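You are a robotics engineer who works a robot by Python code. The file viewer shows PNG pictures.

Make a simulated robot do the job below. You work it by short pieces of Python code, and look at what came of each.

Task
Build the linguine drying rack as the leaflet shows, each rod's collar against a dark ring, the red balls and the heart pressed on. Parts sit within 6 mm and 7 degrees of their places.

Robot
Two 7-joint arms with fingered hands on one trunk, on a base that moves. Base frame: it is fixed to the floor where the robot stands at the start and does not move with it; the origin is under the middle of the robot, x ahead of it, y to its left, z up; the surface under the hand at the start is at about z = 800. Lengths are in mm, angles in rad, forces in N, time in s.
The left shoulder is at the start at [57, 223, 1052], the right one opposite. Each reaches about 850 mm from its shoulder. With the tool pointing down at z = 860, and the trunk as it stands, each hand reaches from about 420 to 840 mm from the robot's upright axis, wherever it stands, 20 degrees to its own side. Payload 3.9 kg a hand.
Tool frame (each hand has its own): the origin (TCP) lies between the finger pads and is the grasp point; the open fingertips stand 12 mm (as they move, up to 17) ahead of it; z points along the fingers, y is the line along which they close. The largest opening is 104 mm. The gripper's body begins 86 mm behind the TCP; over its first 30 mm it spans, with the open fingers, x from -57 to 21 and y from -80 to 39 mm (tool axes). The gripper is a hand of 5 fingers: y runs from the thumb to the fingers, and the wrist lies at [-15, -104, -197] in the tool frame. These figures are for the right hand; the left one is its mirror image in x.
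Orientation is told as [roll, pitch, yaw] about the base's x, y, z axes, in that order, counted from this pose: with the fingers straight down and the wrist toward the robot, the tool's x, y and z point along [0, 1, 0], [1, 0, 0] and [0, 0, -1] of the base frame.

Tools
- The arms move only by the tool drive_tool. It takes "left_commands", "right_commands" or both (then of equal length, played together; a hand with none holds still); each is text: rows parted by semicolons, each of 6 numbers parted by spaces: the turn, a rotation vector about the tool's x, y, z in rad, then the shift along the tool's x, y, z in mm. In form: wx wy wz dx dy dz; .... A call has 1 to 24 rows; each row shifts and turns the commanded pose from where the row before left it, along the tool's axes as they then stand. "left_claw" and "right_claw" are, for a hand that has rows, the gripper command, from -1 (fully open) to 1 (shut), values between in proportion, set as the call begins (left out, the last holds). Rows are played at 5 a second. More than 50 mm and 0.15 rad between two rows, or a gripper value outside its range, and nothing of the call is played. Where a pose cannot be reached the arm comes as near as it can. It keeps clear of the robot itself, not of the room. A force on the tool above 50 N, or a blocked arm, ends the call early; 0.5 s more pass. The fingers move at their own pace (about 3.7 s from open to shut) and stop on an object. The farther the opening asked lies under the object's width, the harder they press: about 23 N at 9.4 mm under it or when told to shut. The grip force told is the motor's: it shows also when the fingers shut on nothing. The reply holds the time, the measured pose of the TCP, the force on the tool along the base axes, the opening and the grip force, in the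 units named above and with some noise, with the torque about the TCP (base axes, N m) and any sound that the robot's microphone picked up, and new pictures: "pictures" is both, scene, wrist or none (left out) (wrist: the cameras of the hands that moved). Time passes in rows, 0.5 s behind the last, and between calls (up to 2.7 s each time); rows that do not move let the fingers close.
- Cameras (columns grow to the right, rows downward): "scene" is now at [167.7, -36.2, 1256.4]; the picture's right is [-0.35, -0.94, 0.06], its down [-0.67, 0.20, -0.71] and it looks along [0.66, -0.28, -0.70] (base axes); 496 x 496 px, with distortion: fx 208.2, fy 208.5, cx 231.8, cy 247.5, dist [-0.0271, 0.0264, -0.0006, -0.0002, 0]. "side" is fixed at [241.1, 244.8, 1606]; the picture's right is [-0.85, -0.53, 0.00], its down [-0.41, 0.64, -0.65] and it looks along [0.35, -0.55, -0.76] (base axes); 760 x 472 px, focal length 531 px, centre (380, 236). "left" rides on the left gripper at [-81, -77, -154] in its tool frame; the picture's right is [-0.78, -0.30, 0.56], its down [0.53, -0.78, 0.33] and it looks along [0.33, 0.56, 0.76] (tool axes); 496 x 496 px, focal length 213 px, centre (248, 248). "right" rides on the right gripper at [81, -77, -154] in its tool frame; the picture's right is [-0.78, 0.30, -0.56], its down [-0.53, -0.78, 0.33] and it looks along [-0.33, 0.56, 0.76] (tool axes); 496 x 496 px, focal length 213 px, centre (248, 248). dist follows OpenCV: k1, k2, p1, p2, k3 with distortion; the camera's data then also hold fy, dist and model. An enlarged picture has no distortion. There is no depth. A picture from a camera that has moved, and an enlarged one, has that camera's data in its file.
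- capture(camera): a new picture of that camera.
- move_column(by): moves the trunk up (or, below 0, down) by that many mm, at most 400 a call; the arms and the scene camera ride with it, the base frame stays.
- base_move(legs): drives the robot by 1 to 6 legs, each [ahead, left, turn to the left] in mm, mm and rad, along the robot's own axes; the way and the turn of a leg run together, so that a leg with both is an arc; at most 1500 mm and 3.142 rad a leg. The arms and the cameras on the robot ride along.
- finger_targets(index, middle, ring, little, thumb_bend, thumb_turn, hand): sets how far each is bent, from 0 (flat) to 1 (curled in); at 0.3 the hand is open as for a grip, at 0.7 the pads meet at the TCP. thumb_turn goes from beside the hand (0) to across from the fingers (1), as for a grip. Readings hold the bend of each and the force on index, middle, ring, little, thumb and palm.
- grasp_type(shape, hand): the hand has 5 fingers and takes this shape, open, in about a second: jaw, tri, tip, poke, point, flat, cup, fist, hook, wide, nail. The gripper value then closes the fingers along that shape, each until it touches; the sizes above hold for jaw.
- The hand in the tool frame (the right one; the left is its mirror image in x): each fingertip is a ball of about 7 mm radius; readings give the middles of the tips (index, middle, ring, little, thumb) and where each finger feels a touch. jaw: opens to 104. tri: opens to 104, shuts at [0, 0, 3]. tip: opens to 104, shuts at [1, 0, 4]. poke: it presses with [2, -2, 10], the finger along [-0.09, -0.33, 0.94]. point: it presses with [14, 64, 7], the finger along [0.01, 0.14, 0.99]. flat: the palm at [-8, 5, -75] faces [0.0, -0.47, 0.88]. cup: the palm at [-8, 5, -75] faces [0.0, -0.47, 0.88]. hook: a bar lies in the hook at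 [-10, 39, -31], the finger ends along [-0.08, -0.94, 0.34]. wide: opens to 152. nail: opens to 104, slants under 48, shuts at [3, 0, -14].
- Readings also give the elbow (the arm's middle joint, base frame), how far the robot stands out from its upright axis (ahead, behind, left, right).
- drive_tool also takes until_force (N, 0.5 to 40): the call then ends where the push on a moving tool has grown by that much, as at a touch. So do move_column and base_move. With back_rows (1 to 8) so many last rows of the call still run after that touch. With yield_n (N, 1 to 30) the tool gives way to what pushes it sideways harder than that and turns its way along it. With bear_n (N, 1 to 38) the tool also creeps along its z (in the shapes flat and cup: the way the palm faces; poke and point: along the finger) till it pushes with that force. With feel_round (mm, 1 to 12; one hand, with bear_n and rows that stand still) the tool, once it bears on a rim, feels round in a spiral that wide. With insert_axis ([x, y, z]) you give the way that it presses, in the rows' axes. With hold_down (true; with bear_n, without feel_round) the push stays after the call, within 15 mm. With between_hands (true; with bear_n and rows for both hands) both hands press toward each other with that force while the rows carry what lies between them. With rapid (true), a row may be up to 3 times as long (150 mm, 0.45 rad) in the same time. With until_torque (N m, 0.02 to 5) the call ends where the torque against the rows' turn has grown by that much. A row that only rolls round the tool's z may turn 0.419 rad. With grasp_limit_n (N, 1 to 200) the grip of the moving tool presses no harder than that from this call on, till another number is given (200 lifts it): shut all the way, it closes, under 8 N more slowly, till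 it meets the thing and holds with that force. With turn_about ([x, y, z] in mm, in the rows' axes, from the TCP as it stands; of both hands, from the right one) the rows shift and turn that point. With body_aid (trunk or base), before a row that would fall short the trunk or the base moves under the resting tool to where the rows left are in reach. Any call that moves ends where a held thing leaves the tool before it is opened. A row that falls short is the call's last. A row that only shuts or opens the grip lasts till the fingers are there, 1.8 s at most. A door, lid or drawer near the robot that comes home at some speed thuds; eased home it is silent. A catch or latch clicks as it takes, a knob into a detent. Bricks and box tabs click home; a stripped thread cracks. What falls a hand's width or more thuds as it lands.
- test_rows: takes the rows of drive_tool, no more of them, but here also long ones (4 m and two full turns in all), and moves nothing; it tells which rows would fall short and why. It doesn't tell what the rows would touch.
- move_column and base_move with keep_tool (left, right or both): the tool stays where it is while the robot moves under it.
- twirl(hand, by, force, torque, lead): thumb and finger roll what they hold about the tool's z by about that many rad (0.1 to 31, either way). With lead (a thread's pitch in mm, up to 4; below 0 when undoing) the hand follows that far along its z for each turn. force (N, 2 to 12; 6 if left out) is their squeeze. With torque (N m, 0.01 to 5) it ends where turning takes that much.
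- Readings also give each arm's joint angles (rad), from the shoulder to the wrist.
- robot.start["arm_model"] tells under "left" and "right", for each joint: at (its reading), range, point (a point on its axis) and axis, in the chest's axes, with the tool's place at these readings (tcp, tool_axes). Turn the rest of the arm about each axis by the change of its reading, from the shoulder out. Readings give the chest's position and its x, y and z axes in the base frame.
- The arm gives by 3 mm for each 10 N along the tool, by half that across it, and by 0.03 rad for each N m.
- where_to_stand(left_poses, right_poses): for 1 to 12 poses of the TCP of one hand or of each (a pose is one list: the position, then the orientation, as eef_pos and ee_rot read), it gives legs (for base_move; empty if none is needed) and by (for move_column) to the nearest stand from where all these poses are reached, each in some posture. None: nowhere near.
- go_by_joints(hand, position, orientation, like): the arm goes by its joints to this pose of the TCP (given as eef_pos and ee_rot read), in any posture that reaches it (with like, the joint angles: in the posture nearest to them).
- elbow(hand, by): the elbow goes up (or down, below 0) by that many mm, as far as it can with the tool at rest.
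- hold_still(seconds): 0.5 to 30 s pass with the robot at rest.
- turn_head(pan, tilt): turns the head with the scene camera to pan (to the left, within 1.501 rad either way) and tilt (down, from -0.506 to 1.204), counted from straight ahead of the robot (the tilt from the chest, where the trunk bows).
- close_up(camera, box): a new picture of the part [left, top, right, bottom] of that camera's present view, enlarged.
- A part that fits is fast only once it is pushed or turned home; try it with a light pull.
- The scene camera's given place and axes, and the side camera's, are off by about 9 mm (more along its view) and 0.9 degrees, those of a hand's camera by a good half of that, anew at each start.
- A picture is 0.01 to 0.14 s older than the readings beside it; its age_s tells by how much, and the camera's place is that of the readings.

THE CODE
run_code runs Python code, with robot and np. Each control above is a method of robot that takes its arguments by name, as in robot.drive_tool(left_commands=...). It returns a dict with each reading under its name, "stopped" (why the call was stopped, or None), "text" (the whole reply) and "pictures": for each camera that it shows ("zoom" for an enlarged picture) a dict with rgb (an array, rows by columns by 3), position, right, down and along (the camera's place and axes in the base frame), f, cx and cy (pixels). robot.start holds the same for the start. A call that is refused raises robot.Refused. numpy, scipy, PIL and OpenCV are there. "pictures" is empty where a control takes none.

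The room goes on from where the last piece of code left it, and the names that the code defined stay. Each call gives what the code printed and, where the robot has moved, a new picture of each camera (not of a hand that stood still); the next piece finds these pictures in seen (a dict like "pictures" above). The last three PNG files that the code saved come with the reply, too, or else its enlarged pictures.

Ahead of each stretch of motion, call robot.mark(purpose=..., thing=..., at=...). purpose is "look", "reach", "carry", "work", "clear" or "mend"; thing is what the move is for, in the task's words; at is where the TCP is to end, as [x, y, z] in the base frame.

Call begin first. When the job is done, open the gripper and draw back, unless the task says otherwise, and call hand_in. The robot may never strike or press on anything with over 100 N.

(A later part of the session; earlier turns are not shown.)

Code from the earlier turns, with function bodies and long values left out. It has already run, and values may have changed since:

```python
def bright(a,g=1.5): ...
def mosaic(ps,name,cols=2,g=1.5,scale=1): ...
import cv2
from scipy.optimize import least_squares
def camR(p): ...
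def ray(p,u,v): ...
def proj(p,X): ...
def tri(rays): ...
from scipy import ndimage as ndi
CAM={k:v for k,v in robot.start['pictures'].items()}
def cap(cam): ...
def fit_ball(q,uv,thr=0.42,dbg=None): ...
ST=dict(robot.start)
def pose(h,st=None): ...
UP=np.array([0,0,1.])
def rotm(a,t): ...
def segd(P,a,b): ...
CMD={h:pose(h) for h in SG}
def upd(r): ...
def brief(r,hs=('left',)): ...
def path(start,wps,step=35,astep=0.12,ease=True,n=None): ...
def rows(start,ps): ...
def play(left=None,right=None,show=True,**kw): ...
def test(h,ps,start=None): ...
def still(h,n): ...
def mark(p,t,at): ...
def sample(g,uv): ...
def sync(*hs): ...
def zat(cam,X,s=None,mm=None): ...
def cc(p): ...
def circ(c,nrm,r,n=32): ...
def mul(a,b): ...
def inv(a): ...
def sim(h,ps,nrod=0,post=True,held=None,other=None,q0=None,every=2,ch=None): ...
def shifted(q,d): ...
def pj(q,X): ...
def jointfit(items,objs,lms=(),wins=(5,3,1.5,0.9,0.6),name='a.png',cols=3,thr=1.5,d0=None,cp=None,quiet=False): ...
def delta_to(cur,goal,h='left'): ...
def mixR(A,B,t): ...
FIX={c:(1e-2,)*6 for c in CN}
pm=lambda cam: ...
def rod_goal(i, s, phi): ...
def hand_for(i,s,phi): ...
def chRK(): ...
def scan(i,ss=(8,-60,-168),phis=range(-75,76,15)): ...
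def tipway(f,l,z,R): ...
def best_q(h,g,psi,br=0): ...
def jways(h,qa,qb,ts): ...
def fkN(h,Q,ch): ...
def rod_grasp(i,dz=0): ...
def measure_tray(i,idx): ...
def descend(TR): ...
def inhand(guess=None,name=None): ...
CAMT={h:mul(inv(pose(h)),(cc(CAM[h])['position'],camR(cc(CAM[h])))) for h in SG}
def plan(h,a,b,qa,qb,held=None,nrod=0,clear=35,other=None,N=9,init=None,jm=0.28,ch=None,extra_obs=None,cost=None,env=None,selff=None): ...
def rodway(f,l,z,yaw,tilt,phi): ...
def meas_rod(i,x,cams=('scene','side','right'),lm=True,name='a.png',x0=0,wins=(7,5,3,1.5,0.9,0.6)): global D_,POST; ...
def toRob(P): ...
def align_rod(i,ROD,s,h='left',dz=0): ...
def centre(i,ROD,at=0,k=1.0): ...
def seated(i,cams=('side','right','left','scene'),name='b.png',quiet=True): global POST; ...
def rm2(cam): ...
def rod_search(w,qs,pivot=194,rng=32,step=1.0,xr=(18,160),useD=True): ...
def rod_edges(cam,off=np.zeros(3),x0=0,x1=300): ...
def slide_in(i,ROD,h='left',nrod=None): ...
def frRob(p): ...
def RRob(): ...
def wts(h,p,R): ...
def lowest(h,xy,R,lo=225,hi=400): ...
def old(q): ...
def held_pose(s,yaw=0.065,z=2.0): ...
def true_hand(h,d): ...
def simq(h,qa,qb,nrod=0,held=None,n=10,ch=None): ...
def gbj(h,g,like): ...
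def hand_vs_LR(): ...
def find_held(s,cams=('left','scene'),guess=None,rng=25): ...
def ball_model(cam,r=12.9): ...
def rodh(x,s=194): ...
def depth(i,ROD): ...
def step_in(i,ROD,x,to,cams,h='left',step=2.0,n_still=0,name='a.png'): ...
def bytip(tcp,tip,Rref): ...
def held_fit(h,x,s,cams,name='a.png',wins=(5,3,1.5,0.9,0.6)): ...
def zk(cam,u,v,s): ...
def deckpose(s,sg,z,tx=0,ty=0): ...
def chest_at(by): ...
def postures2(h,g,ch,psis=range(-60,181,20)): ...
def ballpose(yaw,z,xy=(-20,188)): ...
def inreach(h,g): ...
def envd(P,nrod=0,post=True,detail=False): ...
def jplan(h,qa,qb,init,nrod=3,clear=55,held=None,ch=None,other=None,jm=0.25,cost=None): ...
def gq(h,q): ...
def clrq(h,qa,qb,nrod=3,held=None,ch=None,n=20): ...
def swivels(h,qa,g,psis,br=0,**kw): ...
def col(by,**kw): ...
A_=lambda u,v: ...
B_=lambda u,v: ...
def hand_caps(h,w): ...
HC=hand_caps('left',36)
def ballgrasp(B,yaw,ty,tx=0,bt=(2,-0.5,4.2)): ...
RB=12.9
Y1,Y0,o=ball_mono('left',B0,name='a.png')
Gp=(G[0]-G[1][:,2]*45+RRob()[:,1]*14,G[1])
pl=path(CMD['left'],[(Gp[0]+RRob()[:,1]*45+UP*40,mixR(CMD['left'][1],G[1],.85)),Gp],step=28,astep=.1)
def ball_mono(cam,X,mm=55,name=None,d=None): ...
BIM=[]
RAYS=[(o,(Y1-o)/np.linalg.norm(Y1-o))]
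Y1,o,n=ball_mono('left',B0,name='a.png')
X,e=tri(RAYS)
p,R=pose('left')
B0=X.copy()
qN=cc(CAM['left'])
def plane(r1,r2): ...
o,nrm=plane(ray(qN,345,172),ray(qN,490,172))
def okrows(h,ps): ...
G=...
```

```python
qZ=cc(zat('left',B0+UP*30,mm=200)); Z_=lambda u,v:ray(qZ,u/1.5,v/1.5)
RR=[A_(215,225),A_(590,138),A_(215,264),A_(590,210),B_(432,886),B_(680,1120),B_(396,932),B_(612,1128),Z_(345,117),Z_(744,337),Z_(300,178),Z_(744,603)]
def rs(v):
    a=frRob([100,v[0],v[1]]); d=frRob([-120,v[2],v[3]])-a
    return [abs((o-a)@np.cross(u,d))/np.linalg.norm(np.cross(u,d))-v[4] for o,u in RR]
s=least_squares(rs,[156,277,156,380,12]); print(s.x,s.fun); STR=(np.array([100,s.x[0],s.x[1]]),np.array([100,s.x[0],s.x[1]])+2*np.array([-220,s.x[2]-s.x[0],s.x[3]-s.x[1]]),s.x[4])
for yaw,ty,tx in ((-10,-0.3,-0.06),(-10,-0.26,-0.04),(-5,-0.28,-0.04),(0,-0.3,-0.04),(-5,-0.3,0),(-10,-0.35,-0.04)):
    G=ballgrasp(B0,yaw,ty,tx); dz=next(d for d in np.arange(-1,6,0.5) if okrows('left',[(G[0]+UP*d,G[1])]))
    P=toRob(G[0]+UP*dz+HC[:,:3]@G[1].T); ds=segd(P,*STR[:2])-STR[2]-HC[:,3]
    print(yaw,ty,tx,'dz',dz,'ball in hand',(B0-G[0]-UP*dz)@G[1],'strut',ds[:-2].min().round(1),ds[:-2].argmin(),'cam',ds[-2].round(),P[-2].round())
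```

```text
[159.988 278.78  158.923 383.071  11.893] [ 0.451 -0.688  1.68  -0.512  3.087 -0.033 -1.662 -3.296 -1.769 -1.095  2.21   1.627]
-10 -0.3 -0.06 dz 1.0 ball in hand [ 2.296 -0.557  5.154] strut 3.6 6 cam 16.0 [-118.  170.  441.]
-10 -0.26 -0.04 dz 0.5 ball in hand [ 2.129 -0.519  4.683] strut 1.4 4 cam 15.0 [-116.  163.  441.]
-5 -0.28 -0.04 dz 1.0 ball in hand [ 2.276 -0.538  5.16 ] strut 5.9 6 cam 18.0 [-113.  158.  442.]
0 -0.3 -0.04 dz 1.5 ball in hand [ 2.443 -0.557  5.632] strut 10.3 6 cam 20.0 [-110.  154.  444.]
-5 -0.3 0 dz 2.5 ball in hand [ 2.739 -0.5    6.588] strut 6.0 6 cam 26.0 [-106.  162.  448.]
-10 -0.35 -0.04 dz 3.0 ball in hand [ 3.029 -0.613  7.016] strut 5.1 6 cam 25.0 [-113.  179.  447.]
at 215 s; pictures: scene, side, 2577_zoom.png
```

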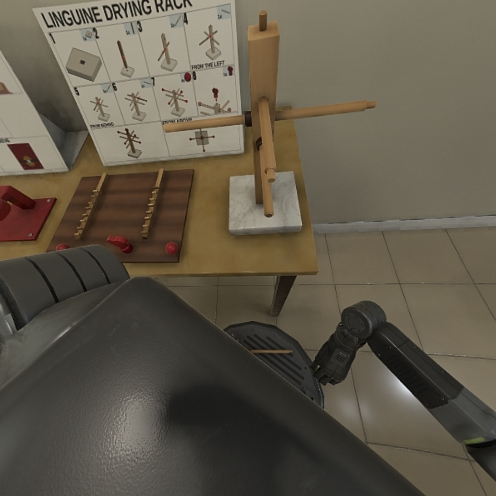

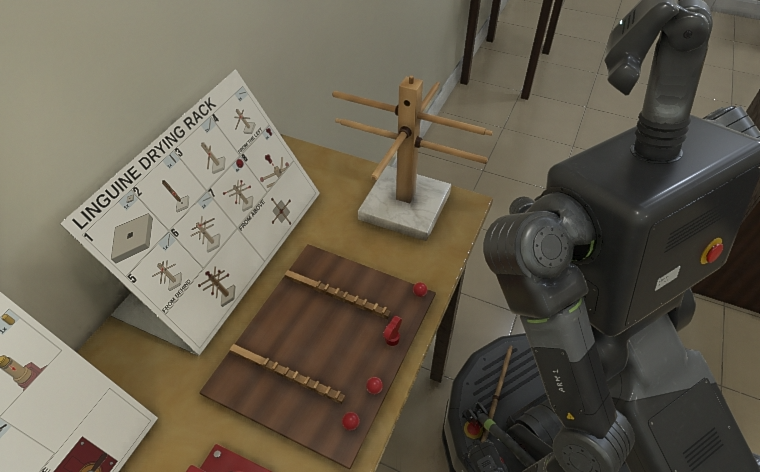

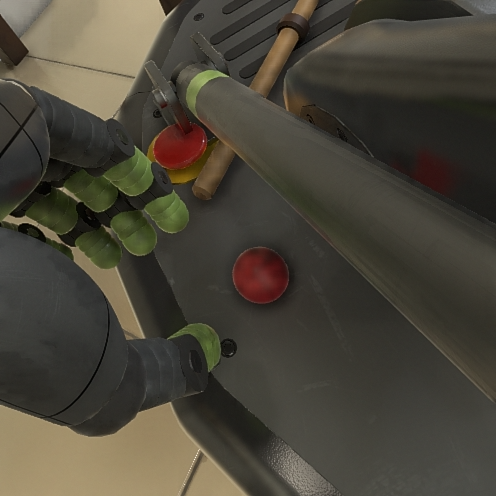

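```python
G=ballgrasp(B0,-6,-0.28,-0.05); G=(G[0]+UP*1.0,G[1]); g1=(G[0]-G[1][:,2]*14,G[1])
pl=path(CMD['left'],[(G[0]-G[1][:,2]*30+RRob()[:,1]*4,G[1]),g1],step=5,astep=0.03,ease=False)
r=play(left=pl+[pl[-1]],until_force=3)
cap('left'); BIM=[]; Y1,o,n=ball_mono('left',B0,name='a.png'); RAYS.append((o,(Y1-o)/np.linalg.norm(Y1-o))); X,e=tri(RAYS); print(toRob(Y1),n,toRob(X),e)
B1=o+(Y1-o)*(261.7-o[2])/(Y1[2]-o[2]); p,R=pose('left'); print(toRob(B1),'in hand',(B1-p)@R,'ratio',(261.7-o[2])/(Y1[2]-o[2]))
mosaic([zat('left',B0+UP*20,mm=130),zat('side',B0+UP*30,mm=160)],'b.png',cols=2,g=1.8)
```

```text
t 217.3 stopped: None {"left joints allow a turn about the tool's z of": [1.222, -0.349]}
  left pos [ 225.  -270.7  279.8] rpy [-0.274 -0.046 -0.543] err [-2.1  1.5 -0.5] [ 0.006 -0.002 -0.003] F [-0.2, 1.1, 0.8] T [0.0, 0.02, 0.03] w 36.6 gf 0.0 ff [0.0, 0.0, 0.1, 0.0, 0.0, 0.0]
    q [-0.513, -0.017, 0.255, 0.82, 2.327, -0.759, -2.45] elbow [140.9, -196.8, 761.6] chest [188.8, -468.6, 1025.0]
[-15.089 188.296 255.508] 48 [-20.245 187.853 261.531] [1.29  0.8   2.089]
[-18.092 187.386 261.7  ] in hand [ 1.327  5.344 18.704] ratio 0.965543504414721
at 217 s; pictures: scene, left, side, a.png, b.png
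```

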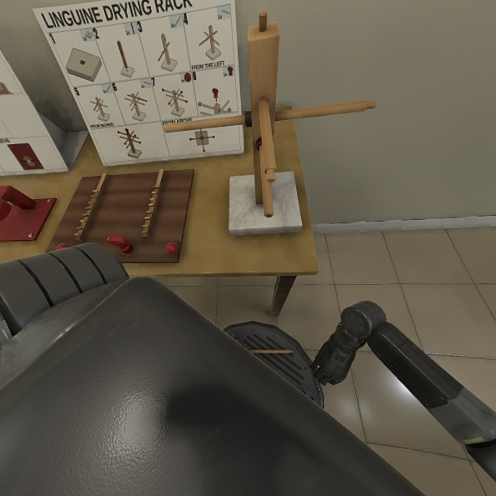

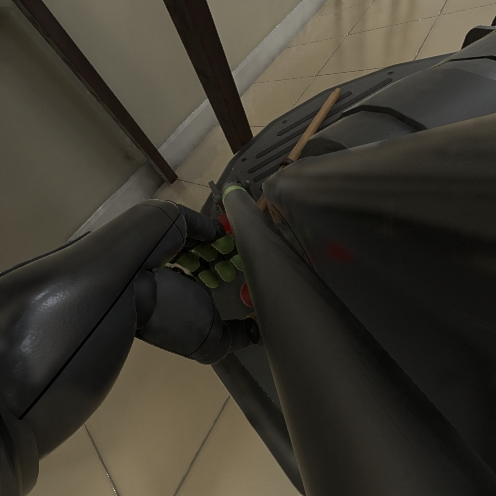

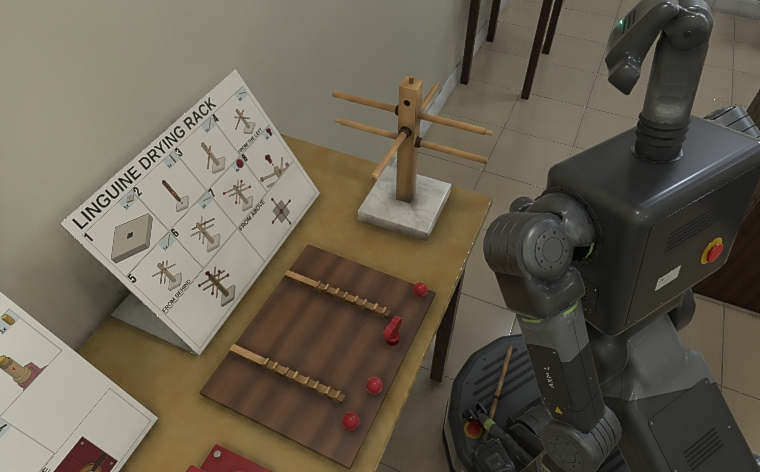

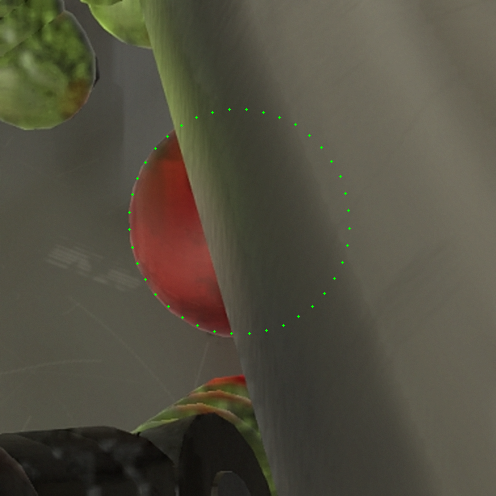

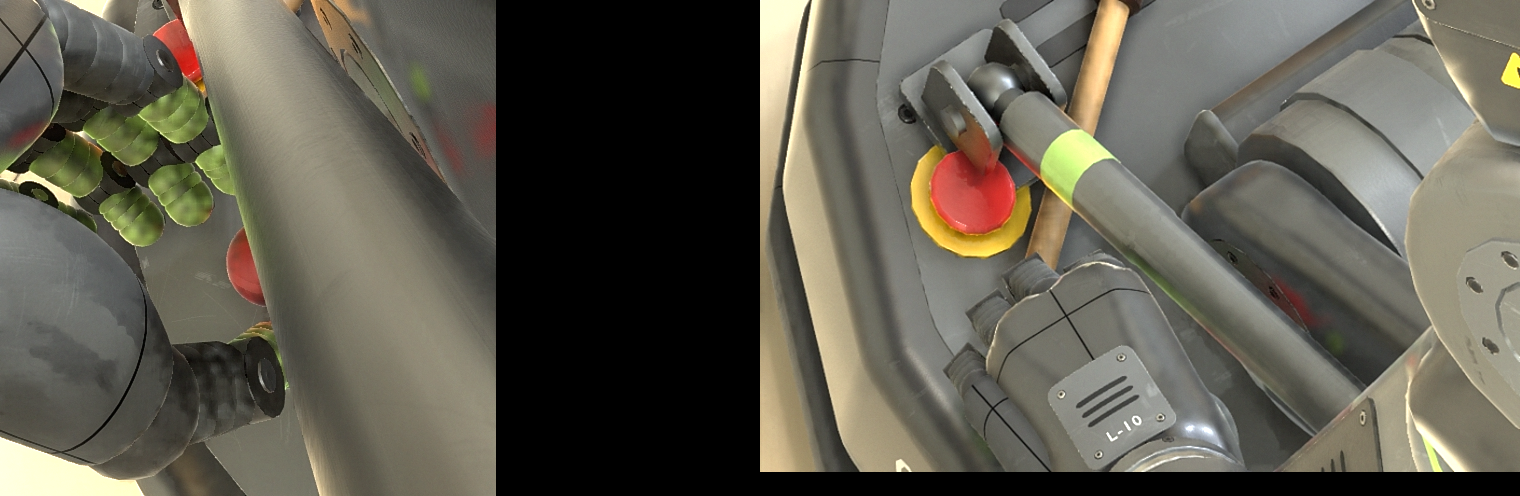

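```python
def hand_of(q): Q=cc(q); return mul((Q['position'],camR(Q)),inv(CAMT[q['cam']]))
H1=hand_of(CAM['left']); H2=hand_of(zat('left',B0,mm=55)); print(H1[0]-pose('left')[0],H2[0]-pose('left')[0],(B1-H2[0])@H2[1])
c=CMD['left']; d=c[1]@(((B1-H2[0])@H2[1])-[2,0.3,4.6]); g2=(c[0]+d,c[1]); dz=next(z for z in np.arange(0,6,0.25) if okrows('left',[(g2[0]+UP*z,g2[1])])); print('dz',dz,toRob(g2[0]))
g2=(g2[0]+UP*dz,g2[1]); m_=(c[0]+(g2[0]-c[0])-c[1][:,2]*9,c[1])
r=play(left=path(c,[m_,g2],step=3,ease=False)+[g2],until_force=3)
cap('left'); cap('side'); H2=hand_of(CAM['left']); print((B1-H2[0])@H2[1],r['left_fingertips'],r.get('left_touch'))
mosaic([zat('left',B0+UP*10,mm=90),zat('side',B0+UP*30,mm=160)],'b.png',cols=2,g=1.8)
```

```text
[ 2.382 -0.417 -0.348] [ 2.382 -0.417 -0.348] [ 0.358  3.089 18.509]
dz 0.0 [-18.402 185.581 267.543]
t 218.9 stopped: None {"left joints allow a turn about the tool's z of": [0.175, 0.0]}
  left pos [ 228.  -277.8  268.5] rpy [-0.274 -0.047 -0.542] err [0.7 0.8 1. ] [ 0.006 -0.002 -0.002] F [0.5, 0.0, 0.4] T [0.0, -0.03, -0.02] w 36.6 gf 0.0 ff [0.0, 0.1, 0.1, 0.0, 0.0, 0.0]
    q [-0.457, -0.024, 0.274, 0.731, 2.328, -0.782, -2.491] elbow [153.3, -205.8, 751.2] chest [188.8, -468.6, 1025.0]
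[3.135 0.567 5.844] [[-6.0, 25.2, 4.1], [10.8, 24.5, 4.3], [27.6, 25.9, -0.2], [42.6, 28.4, -12.0], [0.1, -26.0, 2.8]] None
at 219 s; pictures: scene, left, side, b.png
```

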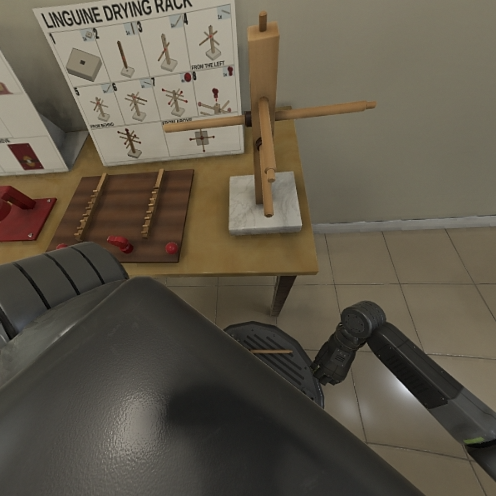

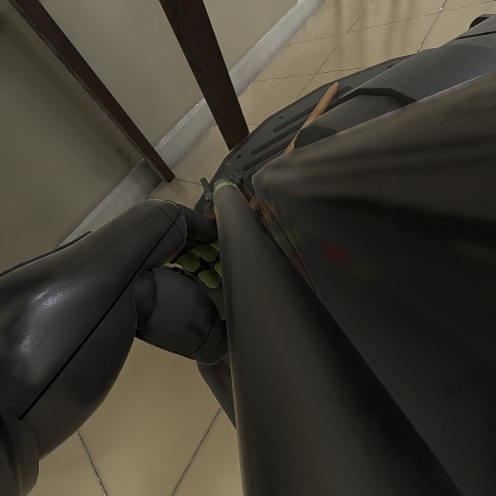

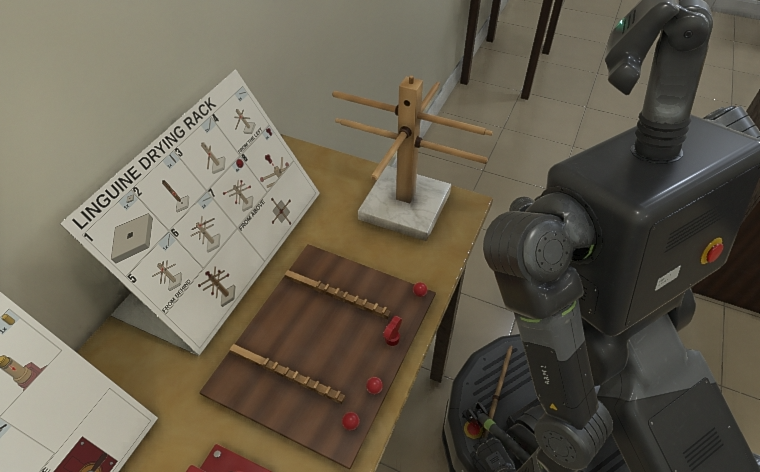

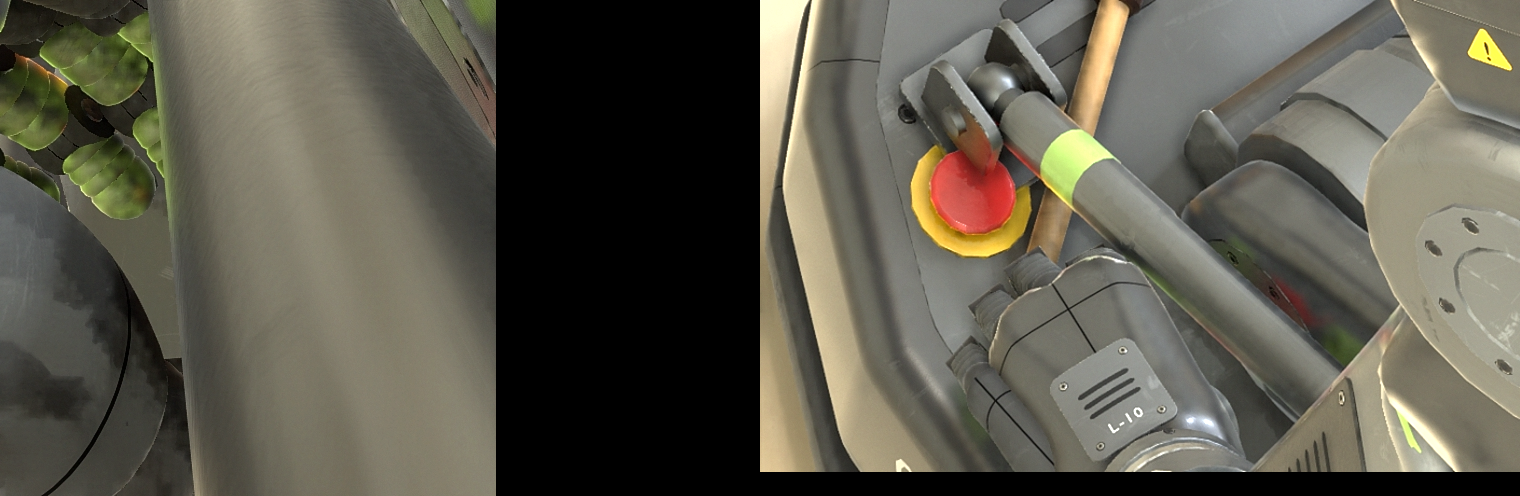

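```python
c=CMD['left']; dz=next(z for z in (-1.2,-0.8,-0.4,0) if okrows('left',[(c[0]+UP*z,c[1])])); print(dz); g=(c[0]+UP*dz,c[1])
r=play(left=[g]*7,left_claw=1,grasp_limit_n=6); print(r['left_fingertips'],r.get('left_touch'))
```

```text
-1.2
t 220.7 stopped: None {'left_mean force': [0.0, 0.37, 0.89], 'left_touch': [[-2.9, 10.1, 5.7], [8.3, 12.3, 6.0], None, None, [1.1, -11.2, 5.9]], 'right_mean force': [0.03, -0.1, -0.17], "left joints allow a turn about the tool's z of": [1.047, -0.175]}
  left pos [ 227.9 -277.3  268.8] rpy [-0.273 -0.047 -0.544] err [0.6 1.3 2.5] [ 0.007 -0.003 -0.004] F [-1.3, 0.9, 2.3] T [0.05, 0.03, 0.02] w 16.6 gf 4.5 ff [1.4, 1.8, 0.0, 0.0, 4.2, 0.0]
    q [-0.461, -0.023, 0.274, 0.737, 2.328, -0.78, -2.489] elbow [154.8, -204.9, 749.7] chest [188.8, -468.6, 1025.0]
[[-5.5, 15.8, 2.5], [11.0, 16.1, 4.3], [27.8, 9.9, 1.0], [42.6, 12.0, -12.8], [0.1, -16.0, 3.0]] [[-2.9, 10.1, 5.7], [8.3, 12.3, 6.0], None, None, [1.1, -11.2, 5.9]]
at 221 s; pictures: scene, left, side
```

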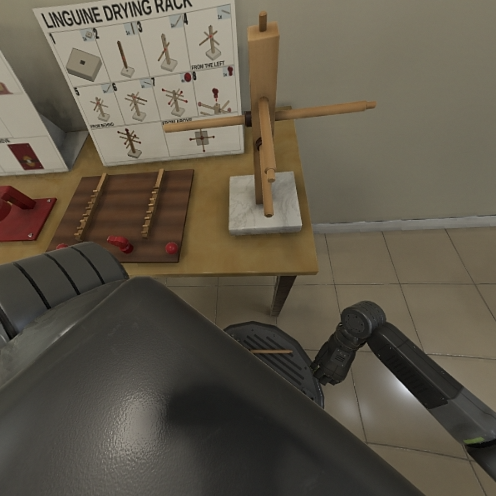

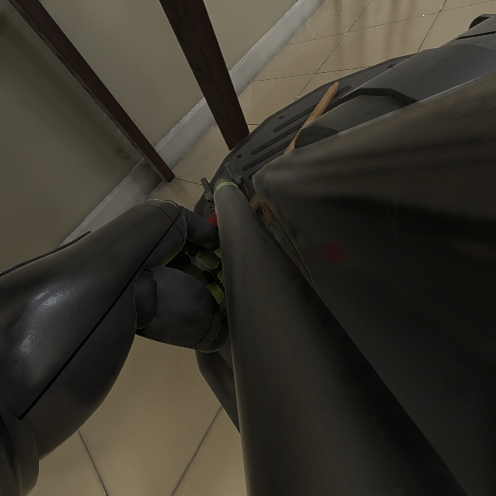

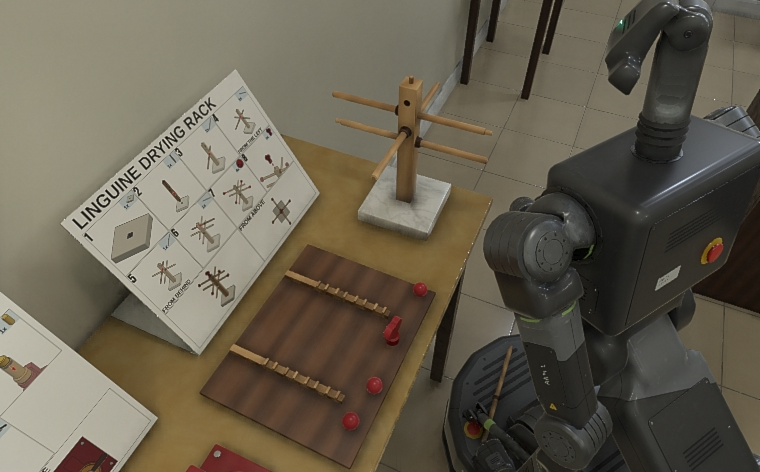

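```python
r=robot.capture(camera='left'); print([k for k in r.keys()])
def readings(h,n=12):
    Rs=[robot.test_rows(**{h+'_commands':'0 0 0 0 0 0'}) for _ in range(n)]
    o={k:np.mean([r_[h+'_'+k] for r_ in Rs],0) for k in ('eef_pos','force','fingertips','finger forces','grip_width','grip_force')}; o['sdF']=np.std([r_[h+'_force'] for r_ in Rs],0); o['sdP']=np.std([r_[h+'_eef_pos'] for r_ in Rs],0)
    if Rs[0].get(h+'_touch'): o['touch']=[np.mean([r_[h+'_touch'][i] for r_ in Rs if r_[h+'_touch'][i]],0).round(1).tolist() if Rs[0][h+'_touch'][i] else None for i in range(5)]
    o['clock']=Rs[-1]['clock']; return o
print(readings('left'))
c=CMD['left']; print([(z,okrows('left',[(c[0]+UP*z,c[1])])) for z in (-0.5,-1,-1.5,-2,-3)])
```

```text
['stopped', 'text', 'taken', 'pictures']
Traceback (most recent call last):
  File "code138", line 7, in <module>
    print(readings('left'))
          ~~~~~~~~^^^^^^^^
  File "code138", line 4, in readings
    o={k:np.mean([r_[h+'_'+k] for r_ in Rs],0) for k in ('eef_pos','force','fingertips','finger forces','grip_width','grip_force')}; o['sdF']=np.std([r_[h+'_force'] for r_ in Rs],0); o['sdP']=np.std([r_[h+'_eef_pos'] for r_ in Rs],0)
                  ~~^^^^^^^^^
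KeyError: 'left_eef_pos'
at 221 s; pictures: scene, side
```

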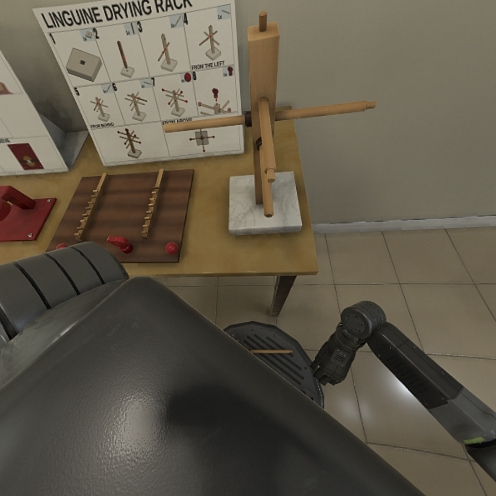

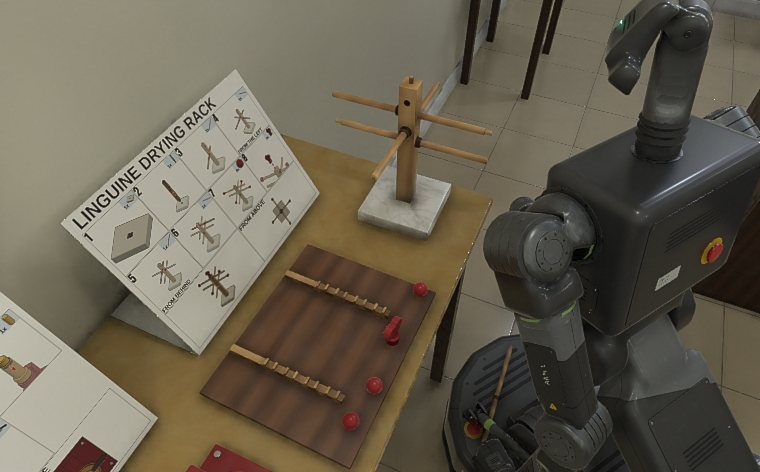

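```python
def hs(h,t=0.5):
    r=upd(robot.hold_still(seconds=t)); brief(r,(h,)); print(r[h+'_fingertips']); return r
r=hs('left',0.6)
c=CMD['left']; print([(z,okrows('left',[(c[0]+UP*z,c[1])])) for z in (0.01,-0.5,-1,-1.5,-2,-3)])
```

```text
t 221.3 stopped: None {'left_mean force': [-0.62, 0.56, 1.81], 'left_touch': [[-2.7, 9.9, 5.1], [7.9, 11.4, 6.3], None, None, [1.0, -10.7, 6.4]], 'right_mean force': [-0.02, 0.08, 0.02]}
  left pos [ 227.9 -277.3  268.9] rpy [-0.273 -0.047 -0.544] err [0.6 1.3 2.6] [ 0.007 -0.003 -0.004] F [-1.2, 0.1, 1.7] T [0.01, 0.02, -0.01] w 16.3 gf 4.3 ff [1.4, 2.0, 0.0, 0.1, 4.1, 0.0]
    q [-0.461, -0.023, 0.272, 0.737, 2.328, -0.78, -2.489] elbow [154.8, -204.9, 749.7] chest [188.8, -468.6, 1025.0]
[[-5.5, 15.8, 2.5], [11.0, 16.1, 4.3], [27.8, 9.9, 1.0], [42.9, 10.9, -11.7], [0.1, -16.0, 3.0]]
[(0.01, True), (-0.5, True), (-1, True), (-1.5, True), (-2, True), (-3, True)]
at 221 s; pictures: scene, side
```

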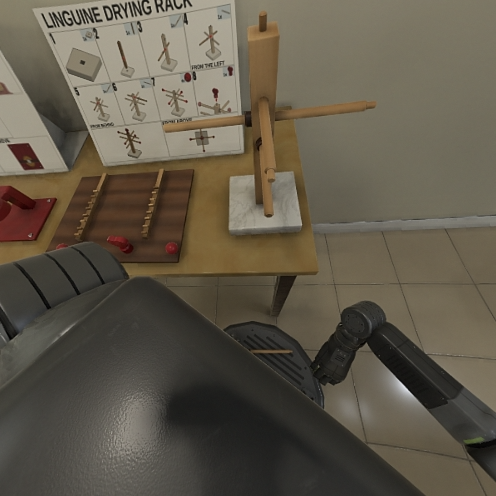

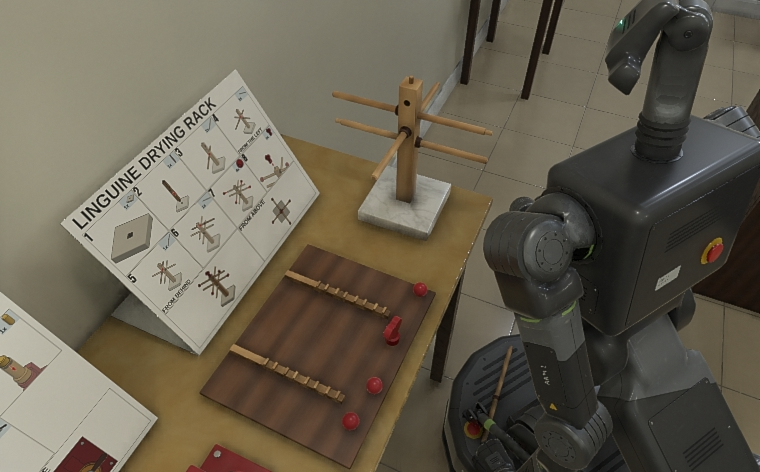

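```python
def why(h,ps): return robot.test_rows(**{h+'_commands':rows(CMD[h],ps)})['text'][:130]
for z in (-3.5,-4,-5,-6,-8,-12): print(z,why('left',[(c[0]+UP*z,c[1])]))
for z in (-3,-6): print('steps',z,why('left',[(c[0]+UP*z*k/6,c[1]) for k in range(1,7)]))
```

```text
-3.5 every row is in reach
left fingertips at the last pose, as now bent (base frame): [[237.0, -291.0, 264.0], [246.0, -278.0, 259.0],
-4 left hand would fall short: row 1 (row 1: the arm would meet the robot's body; short by 3.0 mm and 0.0 rad; no clear posture reach
-5 left hand would fall short: row 1 (row 1: the arm would meet the robot's body; short by 4.0 mm and 0.0 rad; no clear posture reach
-6 left hand would fall short: row 1 (row 1: the arm would meet the robot's body; short by 5.0 mm and 0.0 rad; no clear posture reach
-8 left hand would fall short: row 1 (row 1: the arm would meet the robot's body; short by 8.0 mm and 0.0 rad; no clear posture reach
-12 left hand would fall short: row 1 (row 1: the arm would meet the robot's body; short by 12.0 mm and 0.0 rad; no clear posture reac
steps -3 every row is in reach
left fingertips at the last pose, as now bent (base frame): [[237.0, -291.0, 265.0], [246.0, -278.0, 259.0],
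steps -6 every row is in reach
left fingertips at the last pose, as now bent (base frame): [[237.0, -291.0, 262.0], [246.0, -278.0, 256.0],
at 221 s; pictures: scene, side
```

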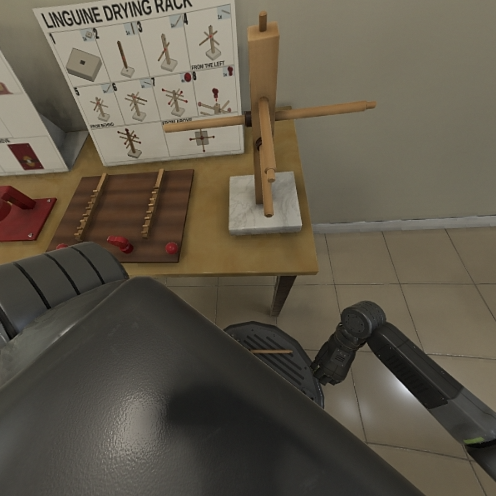

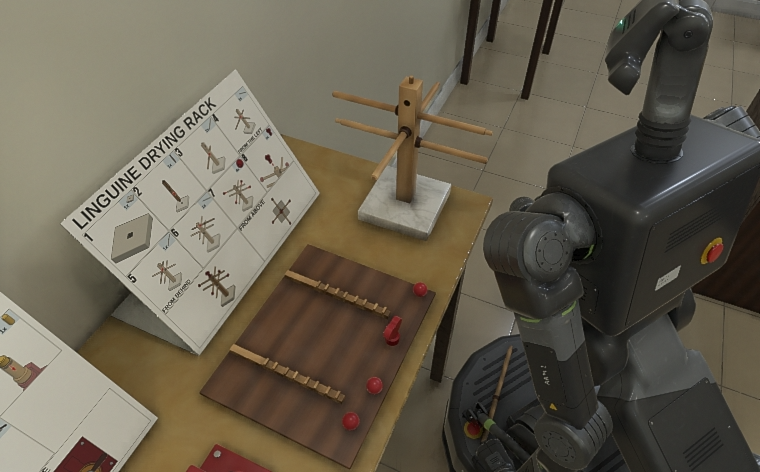

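```python
cap('left'); qM=cc(CAM['left'])
for nm,pl_ in (('A',plane(A_(330,122),A_(545,2))),('N',plane(ray(qN,345,172),ray(qN,490,172))),('M',plane(ray(qM,290,152),ray(qM,490,82))),('B',plane(B_(640,940),B_(850,1105)))):
    o_=toRob(pl_[0]); n_=pl_[1]@RRob()
    print(nm,[(y,round(o_[2]-(n_[0]*(-120-o_[0])+n_[1]*(y-o_[1]))/n_[2])) for y in (80,100,120,140)])
p,R=pose('left'); B2=p+R@[2.3,0.6,9.3]; print(toRob(B2),toRob(qM['position']))
tips36=np.array([[-6.0,22,4.1],[10.8,22,4.3],[27.6,22,0],[0.1,-22,2.8],[27.8,9.9,1.0],[11,17,4.3]])
for yaw,ty,tx in ((-6,-0.28,-0.05),(-6,-0.2,-0.08),(-4,-0.2,-0.08),(-4,-0.2,-0.06),(-2,-0.17,-0.06),(-6,-0.22,-0.08)):
    G=ballgrasp(B2,yaw,ty,tx,bt=(2.3,0.5,4)); z=(G[0]+tips36@G[1].T)[:,2]; up=(260.4-z.min())/-G[1][2,2]; G=(G[0]-G[1][:,2]*up,G[1])
    P=toRob(G[0]+hand_caps('left',30)[:,:3]@G[1].T); ds=segd(P,*STR[:2])-STR[2]-HC[:,3]
    print(yaw,ty,tx,'ball z in hand',round(4+up,1),(G[0]+tips36@G[1].T)[:,2].round(1),'strut',ds[:-2].min().round(1),ds[:-2].argmin(),'cam',ds[-2].round(),P[-2].round())
print(why('left',[(c[0]-UP*k,c[1]) for k in range(1,21)]))
mosaic([zat('side',frRob([-110,160,430]),mm=200),cap('right')],'a.png',g=1.7)
```

```text
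A [(80, 398), (100, 414), (120, 430), (140, 445)]
N [(80, 396), (100, 409), (120, 422), (140, 435)]
M [(80, 421), (100, 425), (120, 430), (140, 434)]
B [(80, 359), (100, 401), (120, 442), (140, 483)]
[-17.399 186.655 259.363] [-99.969 155.769 424.315]
-6 -0.28 -0.05 ball z in hand 9.0 [267.3 262.5 262.  264.8 260.4 262.2] strut 4.7 6 cam 19.0 [-113.  160.  443.]
-6 -0.2 -0.08 ball z in hand 6.5 [265.  261.5 262.4 261.6 260.4 261.1] strut 0.6 4 cam 10.0 [-119.  145.  435.]
-4 -0.2 -0.08 ball z in hand 6.5 [265.  261.5 262.4 261.6 260.4 261.1] strut 1.9 4 cam 12.0 [-118.  141.  435.]
-4 -0.2 -0.06 ball z in hand 6.7 [264.8 261.3 262.1 262.3 260.4 260.9] strut 1.7 4 cam 15.0 [-114.  141.  437.]
-2 -0.17 -0.06 ball z in hand 5.9 [263.8 260.7 262.1 261.4 260.4 260.4] strut 1.3 4 cam 17.0 [-113.  132.  434.]
-6 -0.22 -0.08 ball z in hand 7.0 [265.7 261.8 262.4 262.2 260.4 261.4] strut 1.9 4 cam 11.0 [-119.  148.  436.]
every row is in reach
left fingertips at the last pose, as now bent (base frame): [[238.0, -291.0, 247.0], [247.0, -278.0, 241.0],
at 221 s; pictures: scene, side, a.png
```

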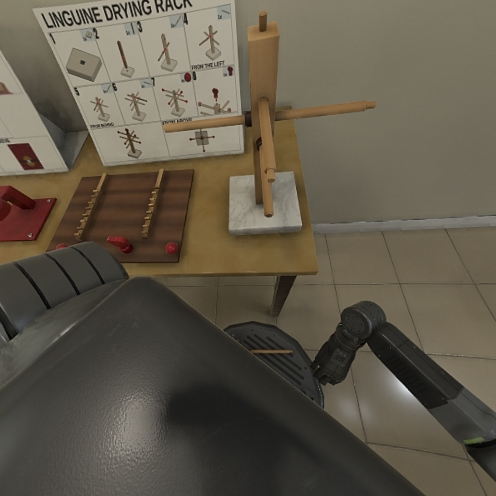

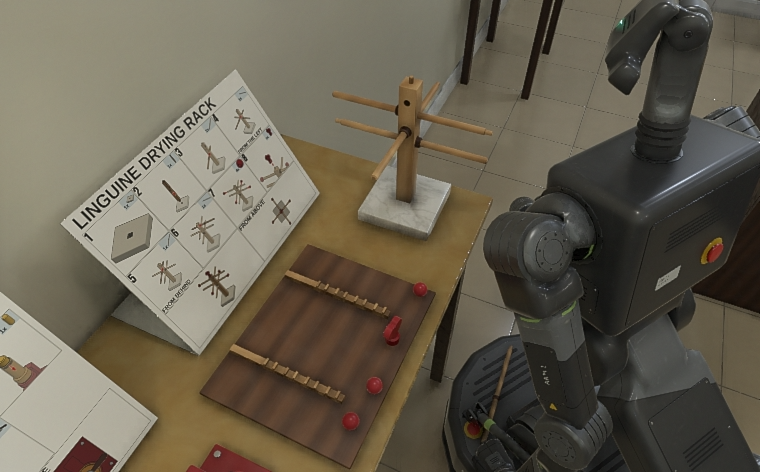

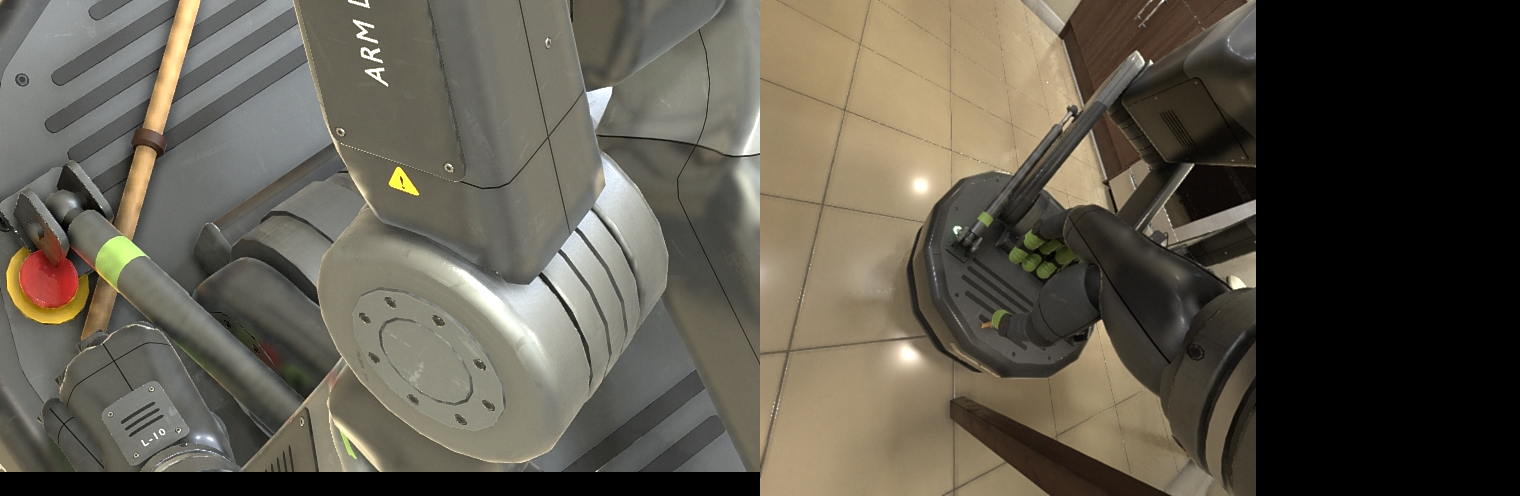

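```python
LIM=260.4
G=ballgrasp(B2,-7.5,-0.26,-0.09,bt=(2.3,0.3,4)); tp=np.array([[-6.0,19,4.1],[10.8,19,4.3],[27.6,20,0.3],[0.1,-20,2.8],[11,16.5,4.3]])
up=(LIM-(G[0]+tp@G[1].T)[:,2].min())/-G[1][2,2]; G=(G[0]-G[1][:,2]*up,G[1]); print('ball z in hand',4+up,toRob(G[0]))
r=play(left=still('left',2),left_claw=0.52); print(r['left_fingertips'])
g=delta_to(pose('left'),G); print(why('left',[g]))
if okrows('left',[g]):
    r=play(left=[g,g,g],until_force=3); p,R=pose('left'); print((B2-p)@R,(p+np.array(r['left_fingertips'])@R.T)[:,2])
```

```text
ball z in hand 6.3572698018157565 [-18.34  186.172 266.047]
t 223.1 stopped: None {'left_mean force': [-0.16, 0.16, 0.76], 'right_mean force': [0.18, -0.08, 0.17], "left joints allow a turn about the tool's z of": [0.524, 0.0]}
  left pos [ 228.2 -277.6  268.5] rpy [-0.273 -0.047 -0.544] err [0.9 1.  2.2] [ 0.007 -0.003 -0.004] F [-0.4, 0.8, -0.3] T [-0.02, 0.0, -0.02] w 24.0 gf 0.1 ff [0.0, 0.1, 0.0, 0.1, 0.0, 0.1]
    q [-0.457, -0.023, 0.274, 0.733, 2.328, -0.782, -2.491] elbow [154.1, -203.8, 748.6] chest [188.8, -468.6, 1025.0]
[[-7.2, 19.5, 3.4], [11.3, 19.4, 4.4], [27.4, 21.5, 1.5], [42.0, 22.0, -12.8], [0.4, -20.8, 3.4]]
every row is in reach
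left fingertips at the last pose, as now bent (base frame): [[239.0, -295.0, 266.0], [249.0, -281.0, 261.0],
t 223.8 stopped: None {'left_mean force': [-0.25, -0.08, 0.1], 'right_mean force': [0.21, -0.02, -0.01], "left joints allow a turn about the tool's z of": [0.175, 0.0]}
  left pos [ 225.5 -278.5  266.9] rpy [-0.271 -0.075 -0.551] err [-1.2  0.7  3. ] [0.005 0.012 0.001] F [0.5, -0.2, -0.8] T [0.0, -0.04, 0.0] w 24.3 gf 0.0 ff [0.0, 0.0, 0.0, 0.0, 0.0, 0.0]
    q [-0.435, -0.024, 0.293, 0.679, 2.339, -0.831, -2.539] elbow [159.8, -207.7, 745.5] chest [188.8, -468.6, 1025.0]
[3.982 1.896 6.886] [266.302 261.11  259.756 269.635 261.968]
at 224 s; pictures: scene, left, side
```

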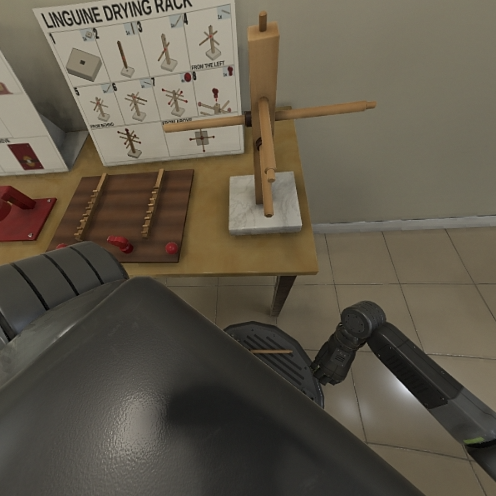

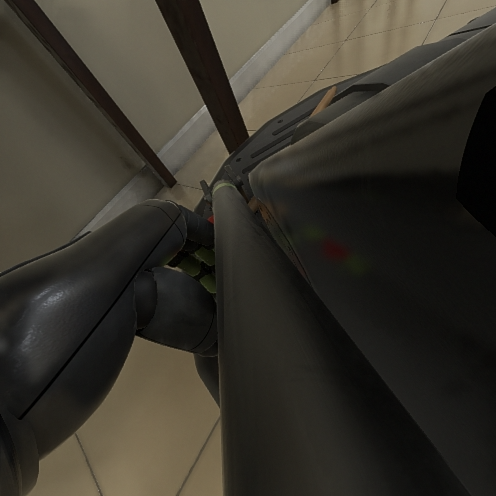

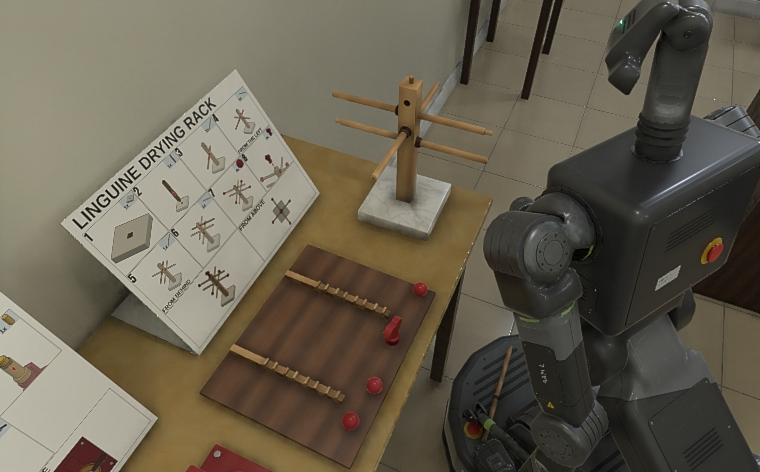

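```python
print(ST['left_bend'])
r=upd(robot.finger_targets(index=0.7,middle=0.7,thumb_bend=0.7,hand='left')); brief(r,('left',)); print(r['left_fingertips'],r['left_bend'])
```

```text
[0.61, 0.6, 0.6, 0.61, 0.61, 1.0]
t 225.0 stopped: None {'left_mean force': [0.02, 0.02, 0.37], 'left_touch': [[-3.0, 11.2, 6.2], [7.8, 11.9, 5.2], None, None, [2.5, -10.4, 5.1]], 'right_mean force': [-0.01, 0.04, 0.01]}
  left pos [ 225.4 -278.3  267.2] rpy [-0.271 -0.075 -0.551] err [-1.3  0.9  3.3] [0.005 0.012 0.001] F [-0.8, 0.5, 1.2] T [-0.01, 0.02, -0.02] w 19.6 gf 2.0 ff [0.8, 0.8, 0.1, 0.0, 1.7, 0.1]
    q [-0.436, -0.024, 0.293, 0.681, 2.339, -0.831, -2.538] elbow [158.9, -206.3, 742.4] chest [188.8, -468.6, 1025.0]
[[-7.1, 14.8, 4.3], [11.9, 17.4, 5.5], [27.4, 21.5, 1.5], [42.0, 22.0, -12.8], [2.2, -17.2, 3.7]] [0.63, 0.62, 0.6, 0.61, 0.65, 1.0]
at 225 s; pictures: scene, left, side
```

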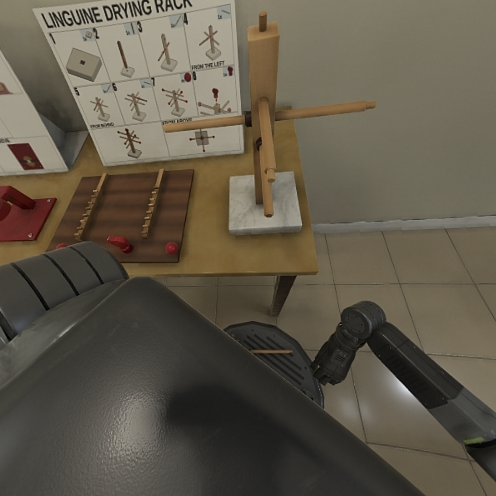

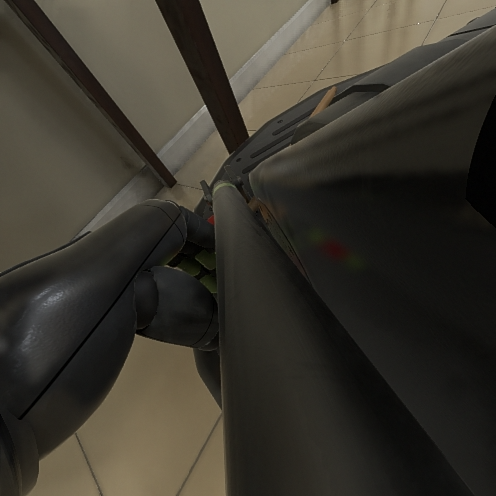

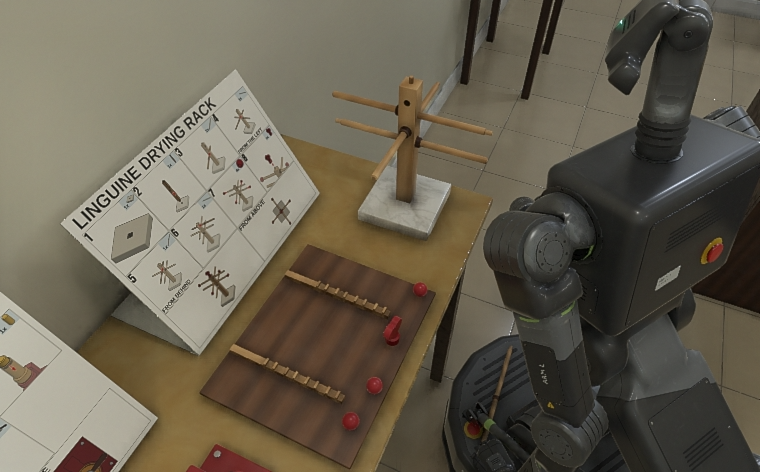

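```python
p,R=pose('left'); BORE={'left':R.T@-UP}; print(BORE)
c=CMD['left']; out=-c[1][:,2]
r=play(left=[(c[0]+out*k,c[1]) for k in (0.7,1.7,3,4.5,5.5)]); print(r['left_fingertips'],r.get('left_touch'))
```

```text
{'left': array([ 0.267, -0.075,  0.961])}
t 226.3 stopped: None {'left_touch': [[-3.2, 9.6, 6.1], [8.9, 12.1, 5.4], None, None, [2.7, -11.3, 6.0]], "left joints allow a turn about the tool's z of": [1.396, -0.349]}
  left pos [ 226.1 -275.6  272.5] rpy [-0.268 -0.072 -0.552] err [-1.   2.1  3.4] [0.009 0.013 0.001] F [0.4, 0.1, -0.1] T [0.01, 0.03, 0.01] w 19.5 gf 1.6 ff [0.6, 0.8, 0.0, 0.0, 1.4, 0.0]
    q [-0.466, -0.024, 0.284, 0.737, 2.33, -0.812, -2.51] elbow [150.7, -202.7, 752.9] chest [188.7, -468.6, 1025.0]
[[-7.1, 14.8, 4.3], [11.9, 17.4, 5.5], [27.4, 21.5, 1.5], [42.0, 22.0, -12.8], [3.1, -18.3, 4.5]] [[-3.2, 9.6, 6.1], [8.9, 12.1, 5.4], None, None, [2.7, -11.3, 6.0]]
at 226 s; pictures: scene, left, side
```

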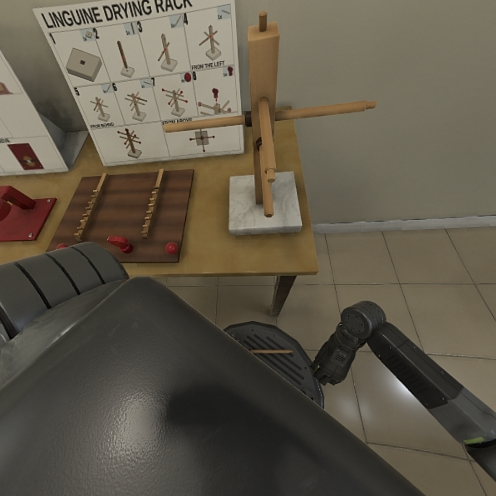

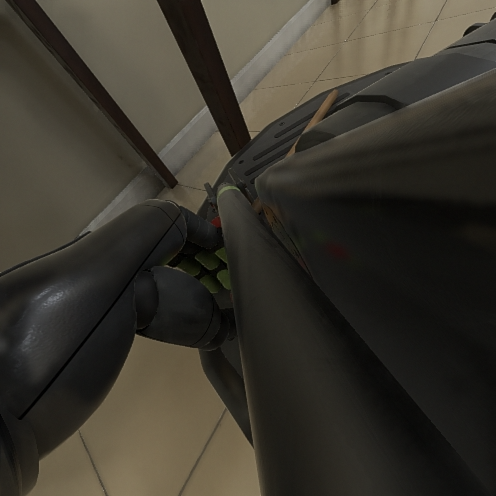

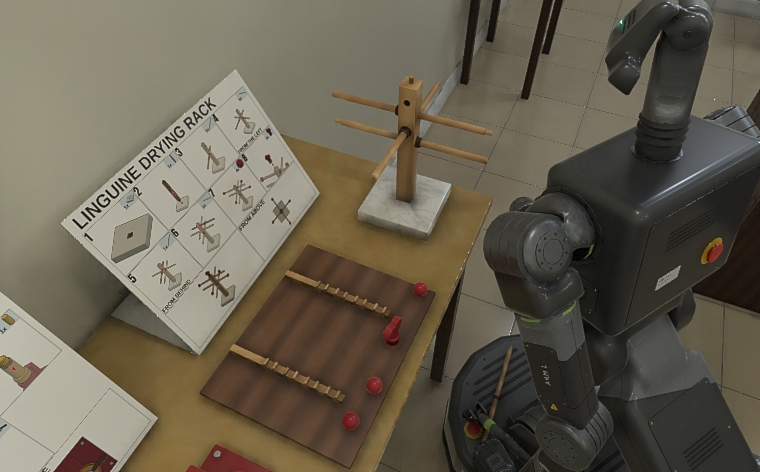

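```python
c=CMD['left']; g=(c[0]+UP*7+RRob()[:,1]*3,c[1]@rotm([0,1,0],-0.2))
r=play(left=path(c,[g],step=4,astep=0.05,ease=False)); print(r['left_fingertips'],r.get('left_touch'))
RB=12.65
def ball_inhand(h,guess,name='a.png'):
    cap(h); H=hand_of(CAM[h]); Y,o,n=ball_mono(h,H[0]+H[1]@np.array(guess,float),name=name); b=(Y-H[0])@H[1]; oc=(o-H[0])@H[1]
    print('ball in hand',b.round(2),n,'on y=0:',(oc+(b-oc)*(0-oc[1])/(b[1]-oc[1])).round(2)); return b
BIM=[]; bl_=ball_inhand('left',[3,0,7])
```

```text
t 227.6 stopped: None {'left_touch': [[-3.8, 9.8, 6.2], [8.8, 11.8, 4.5], None, None, [2.8, -11.9, 6.1]], "left joints allow a turn about the tool's z of": [0.349, -1.047]}
  left pos [ 229.7 -274.1  279.6] rpy [-0.466 -0.075 -0.547] err [1.3 0.9 3.5] [0.009 0.01  0.006] F [-0.7, -0.5, -0.5] T [0.0, 0.02, -0.02] w 19.5 gf 1.5 ff [0.6, 0.9, 0.0, 0.1, 1.3, 0.1]
    q [-0.393, 0.077, 0.211, 0.588, 2.309, -0.969, -2.328] elbow [184.2, -181.5, 736.5] chest [189.1, -468.4, 1025.0]
[[-7.1, 14.8, 4.3], [11.9, 17.4, 5.5], [27.4, 21.5, 1.5], [42.0, 22.0, -12.8], [3.1, -18.3, 4.5]] [[-3.8, 9.8, 6.2], [8.8, 11.8, 4.5], None, None, [2.8, -11.9, 6.1]]
ball in hand [ 2.31 -0.46  5.07] 62 on y=0: [2.85 0.   6.05]
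at 228 s; pictures: scene, left, side, a.png
```

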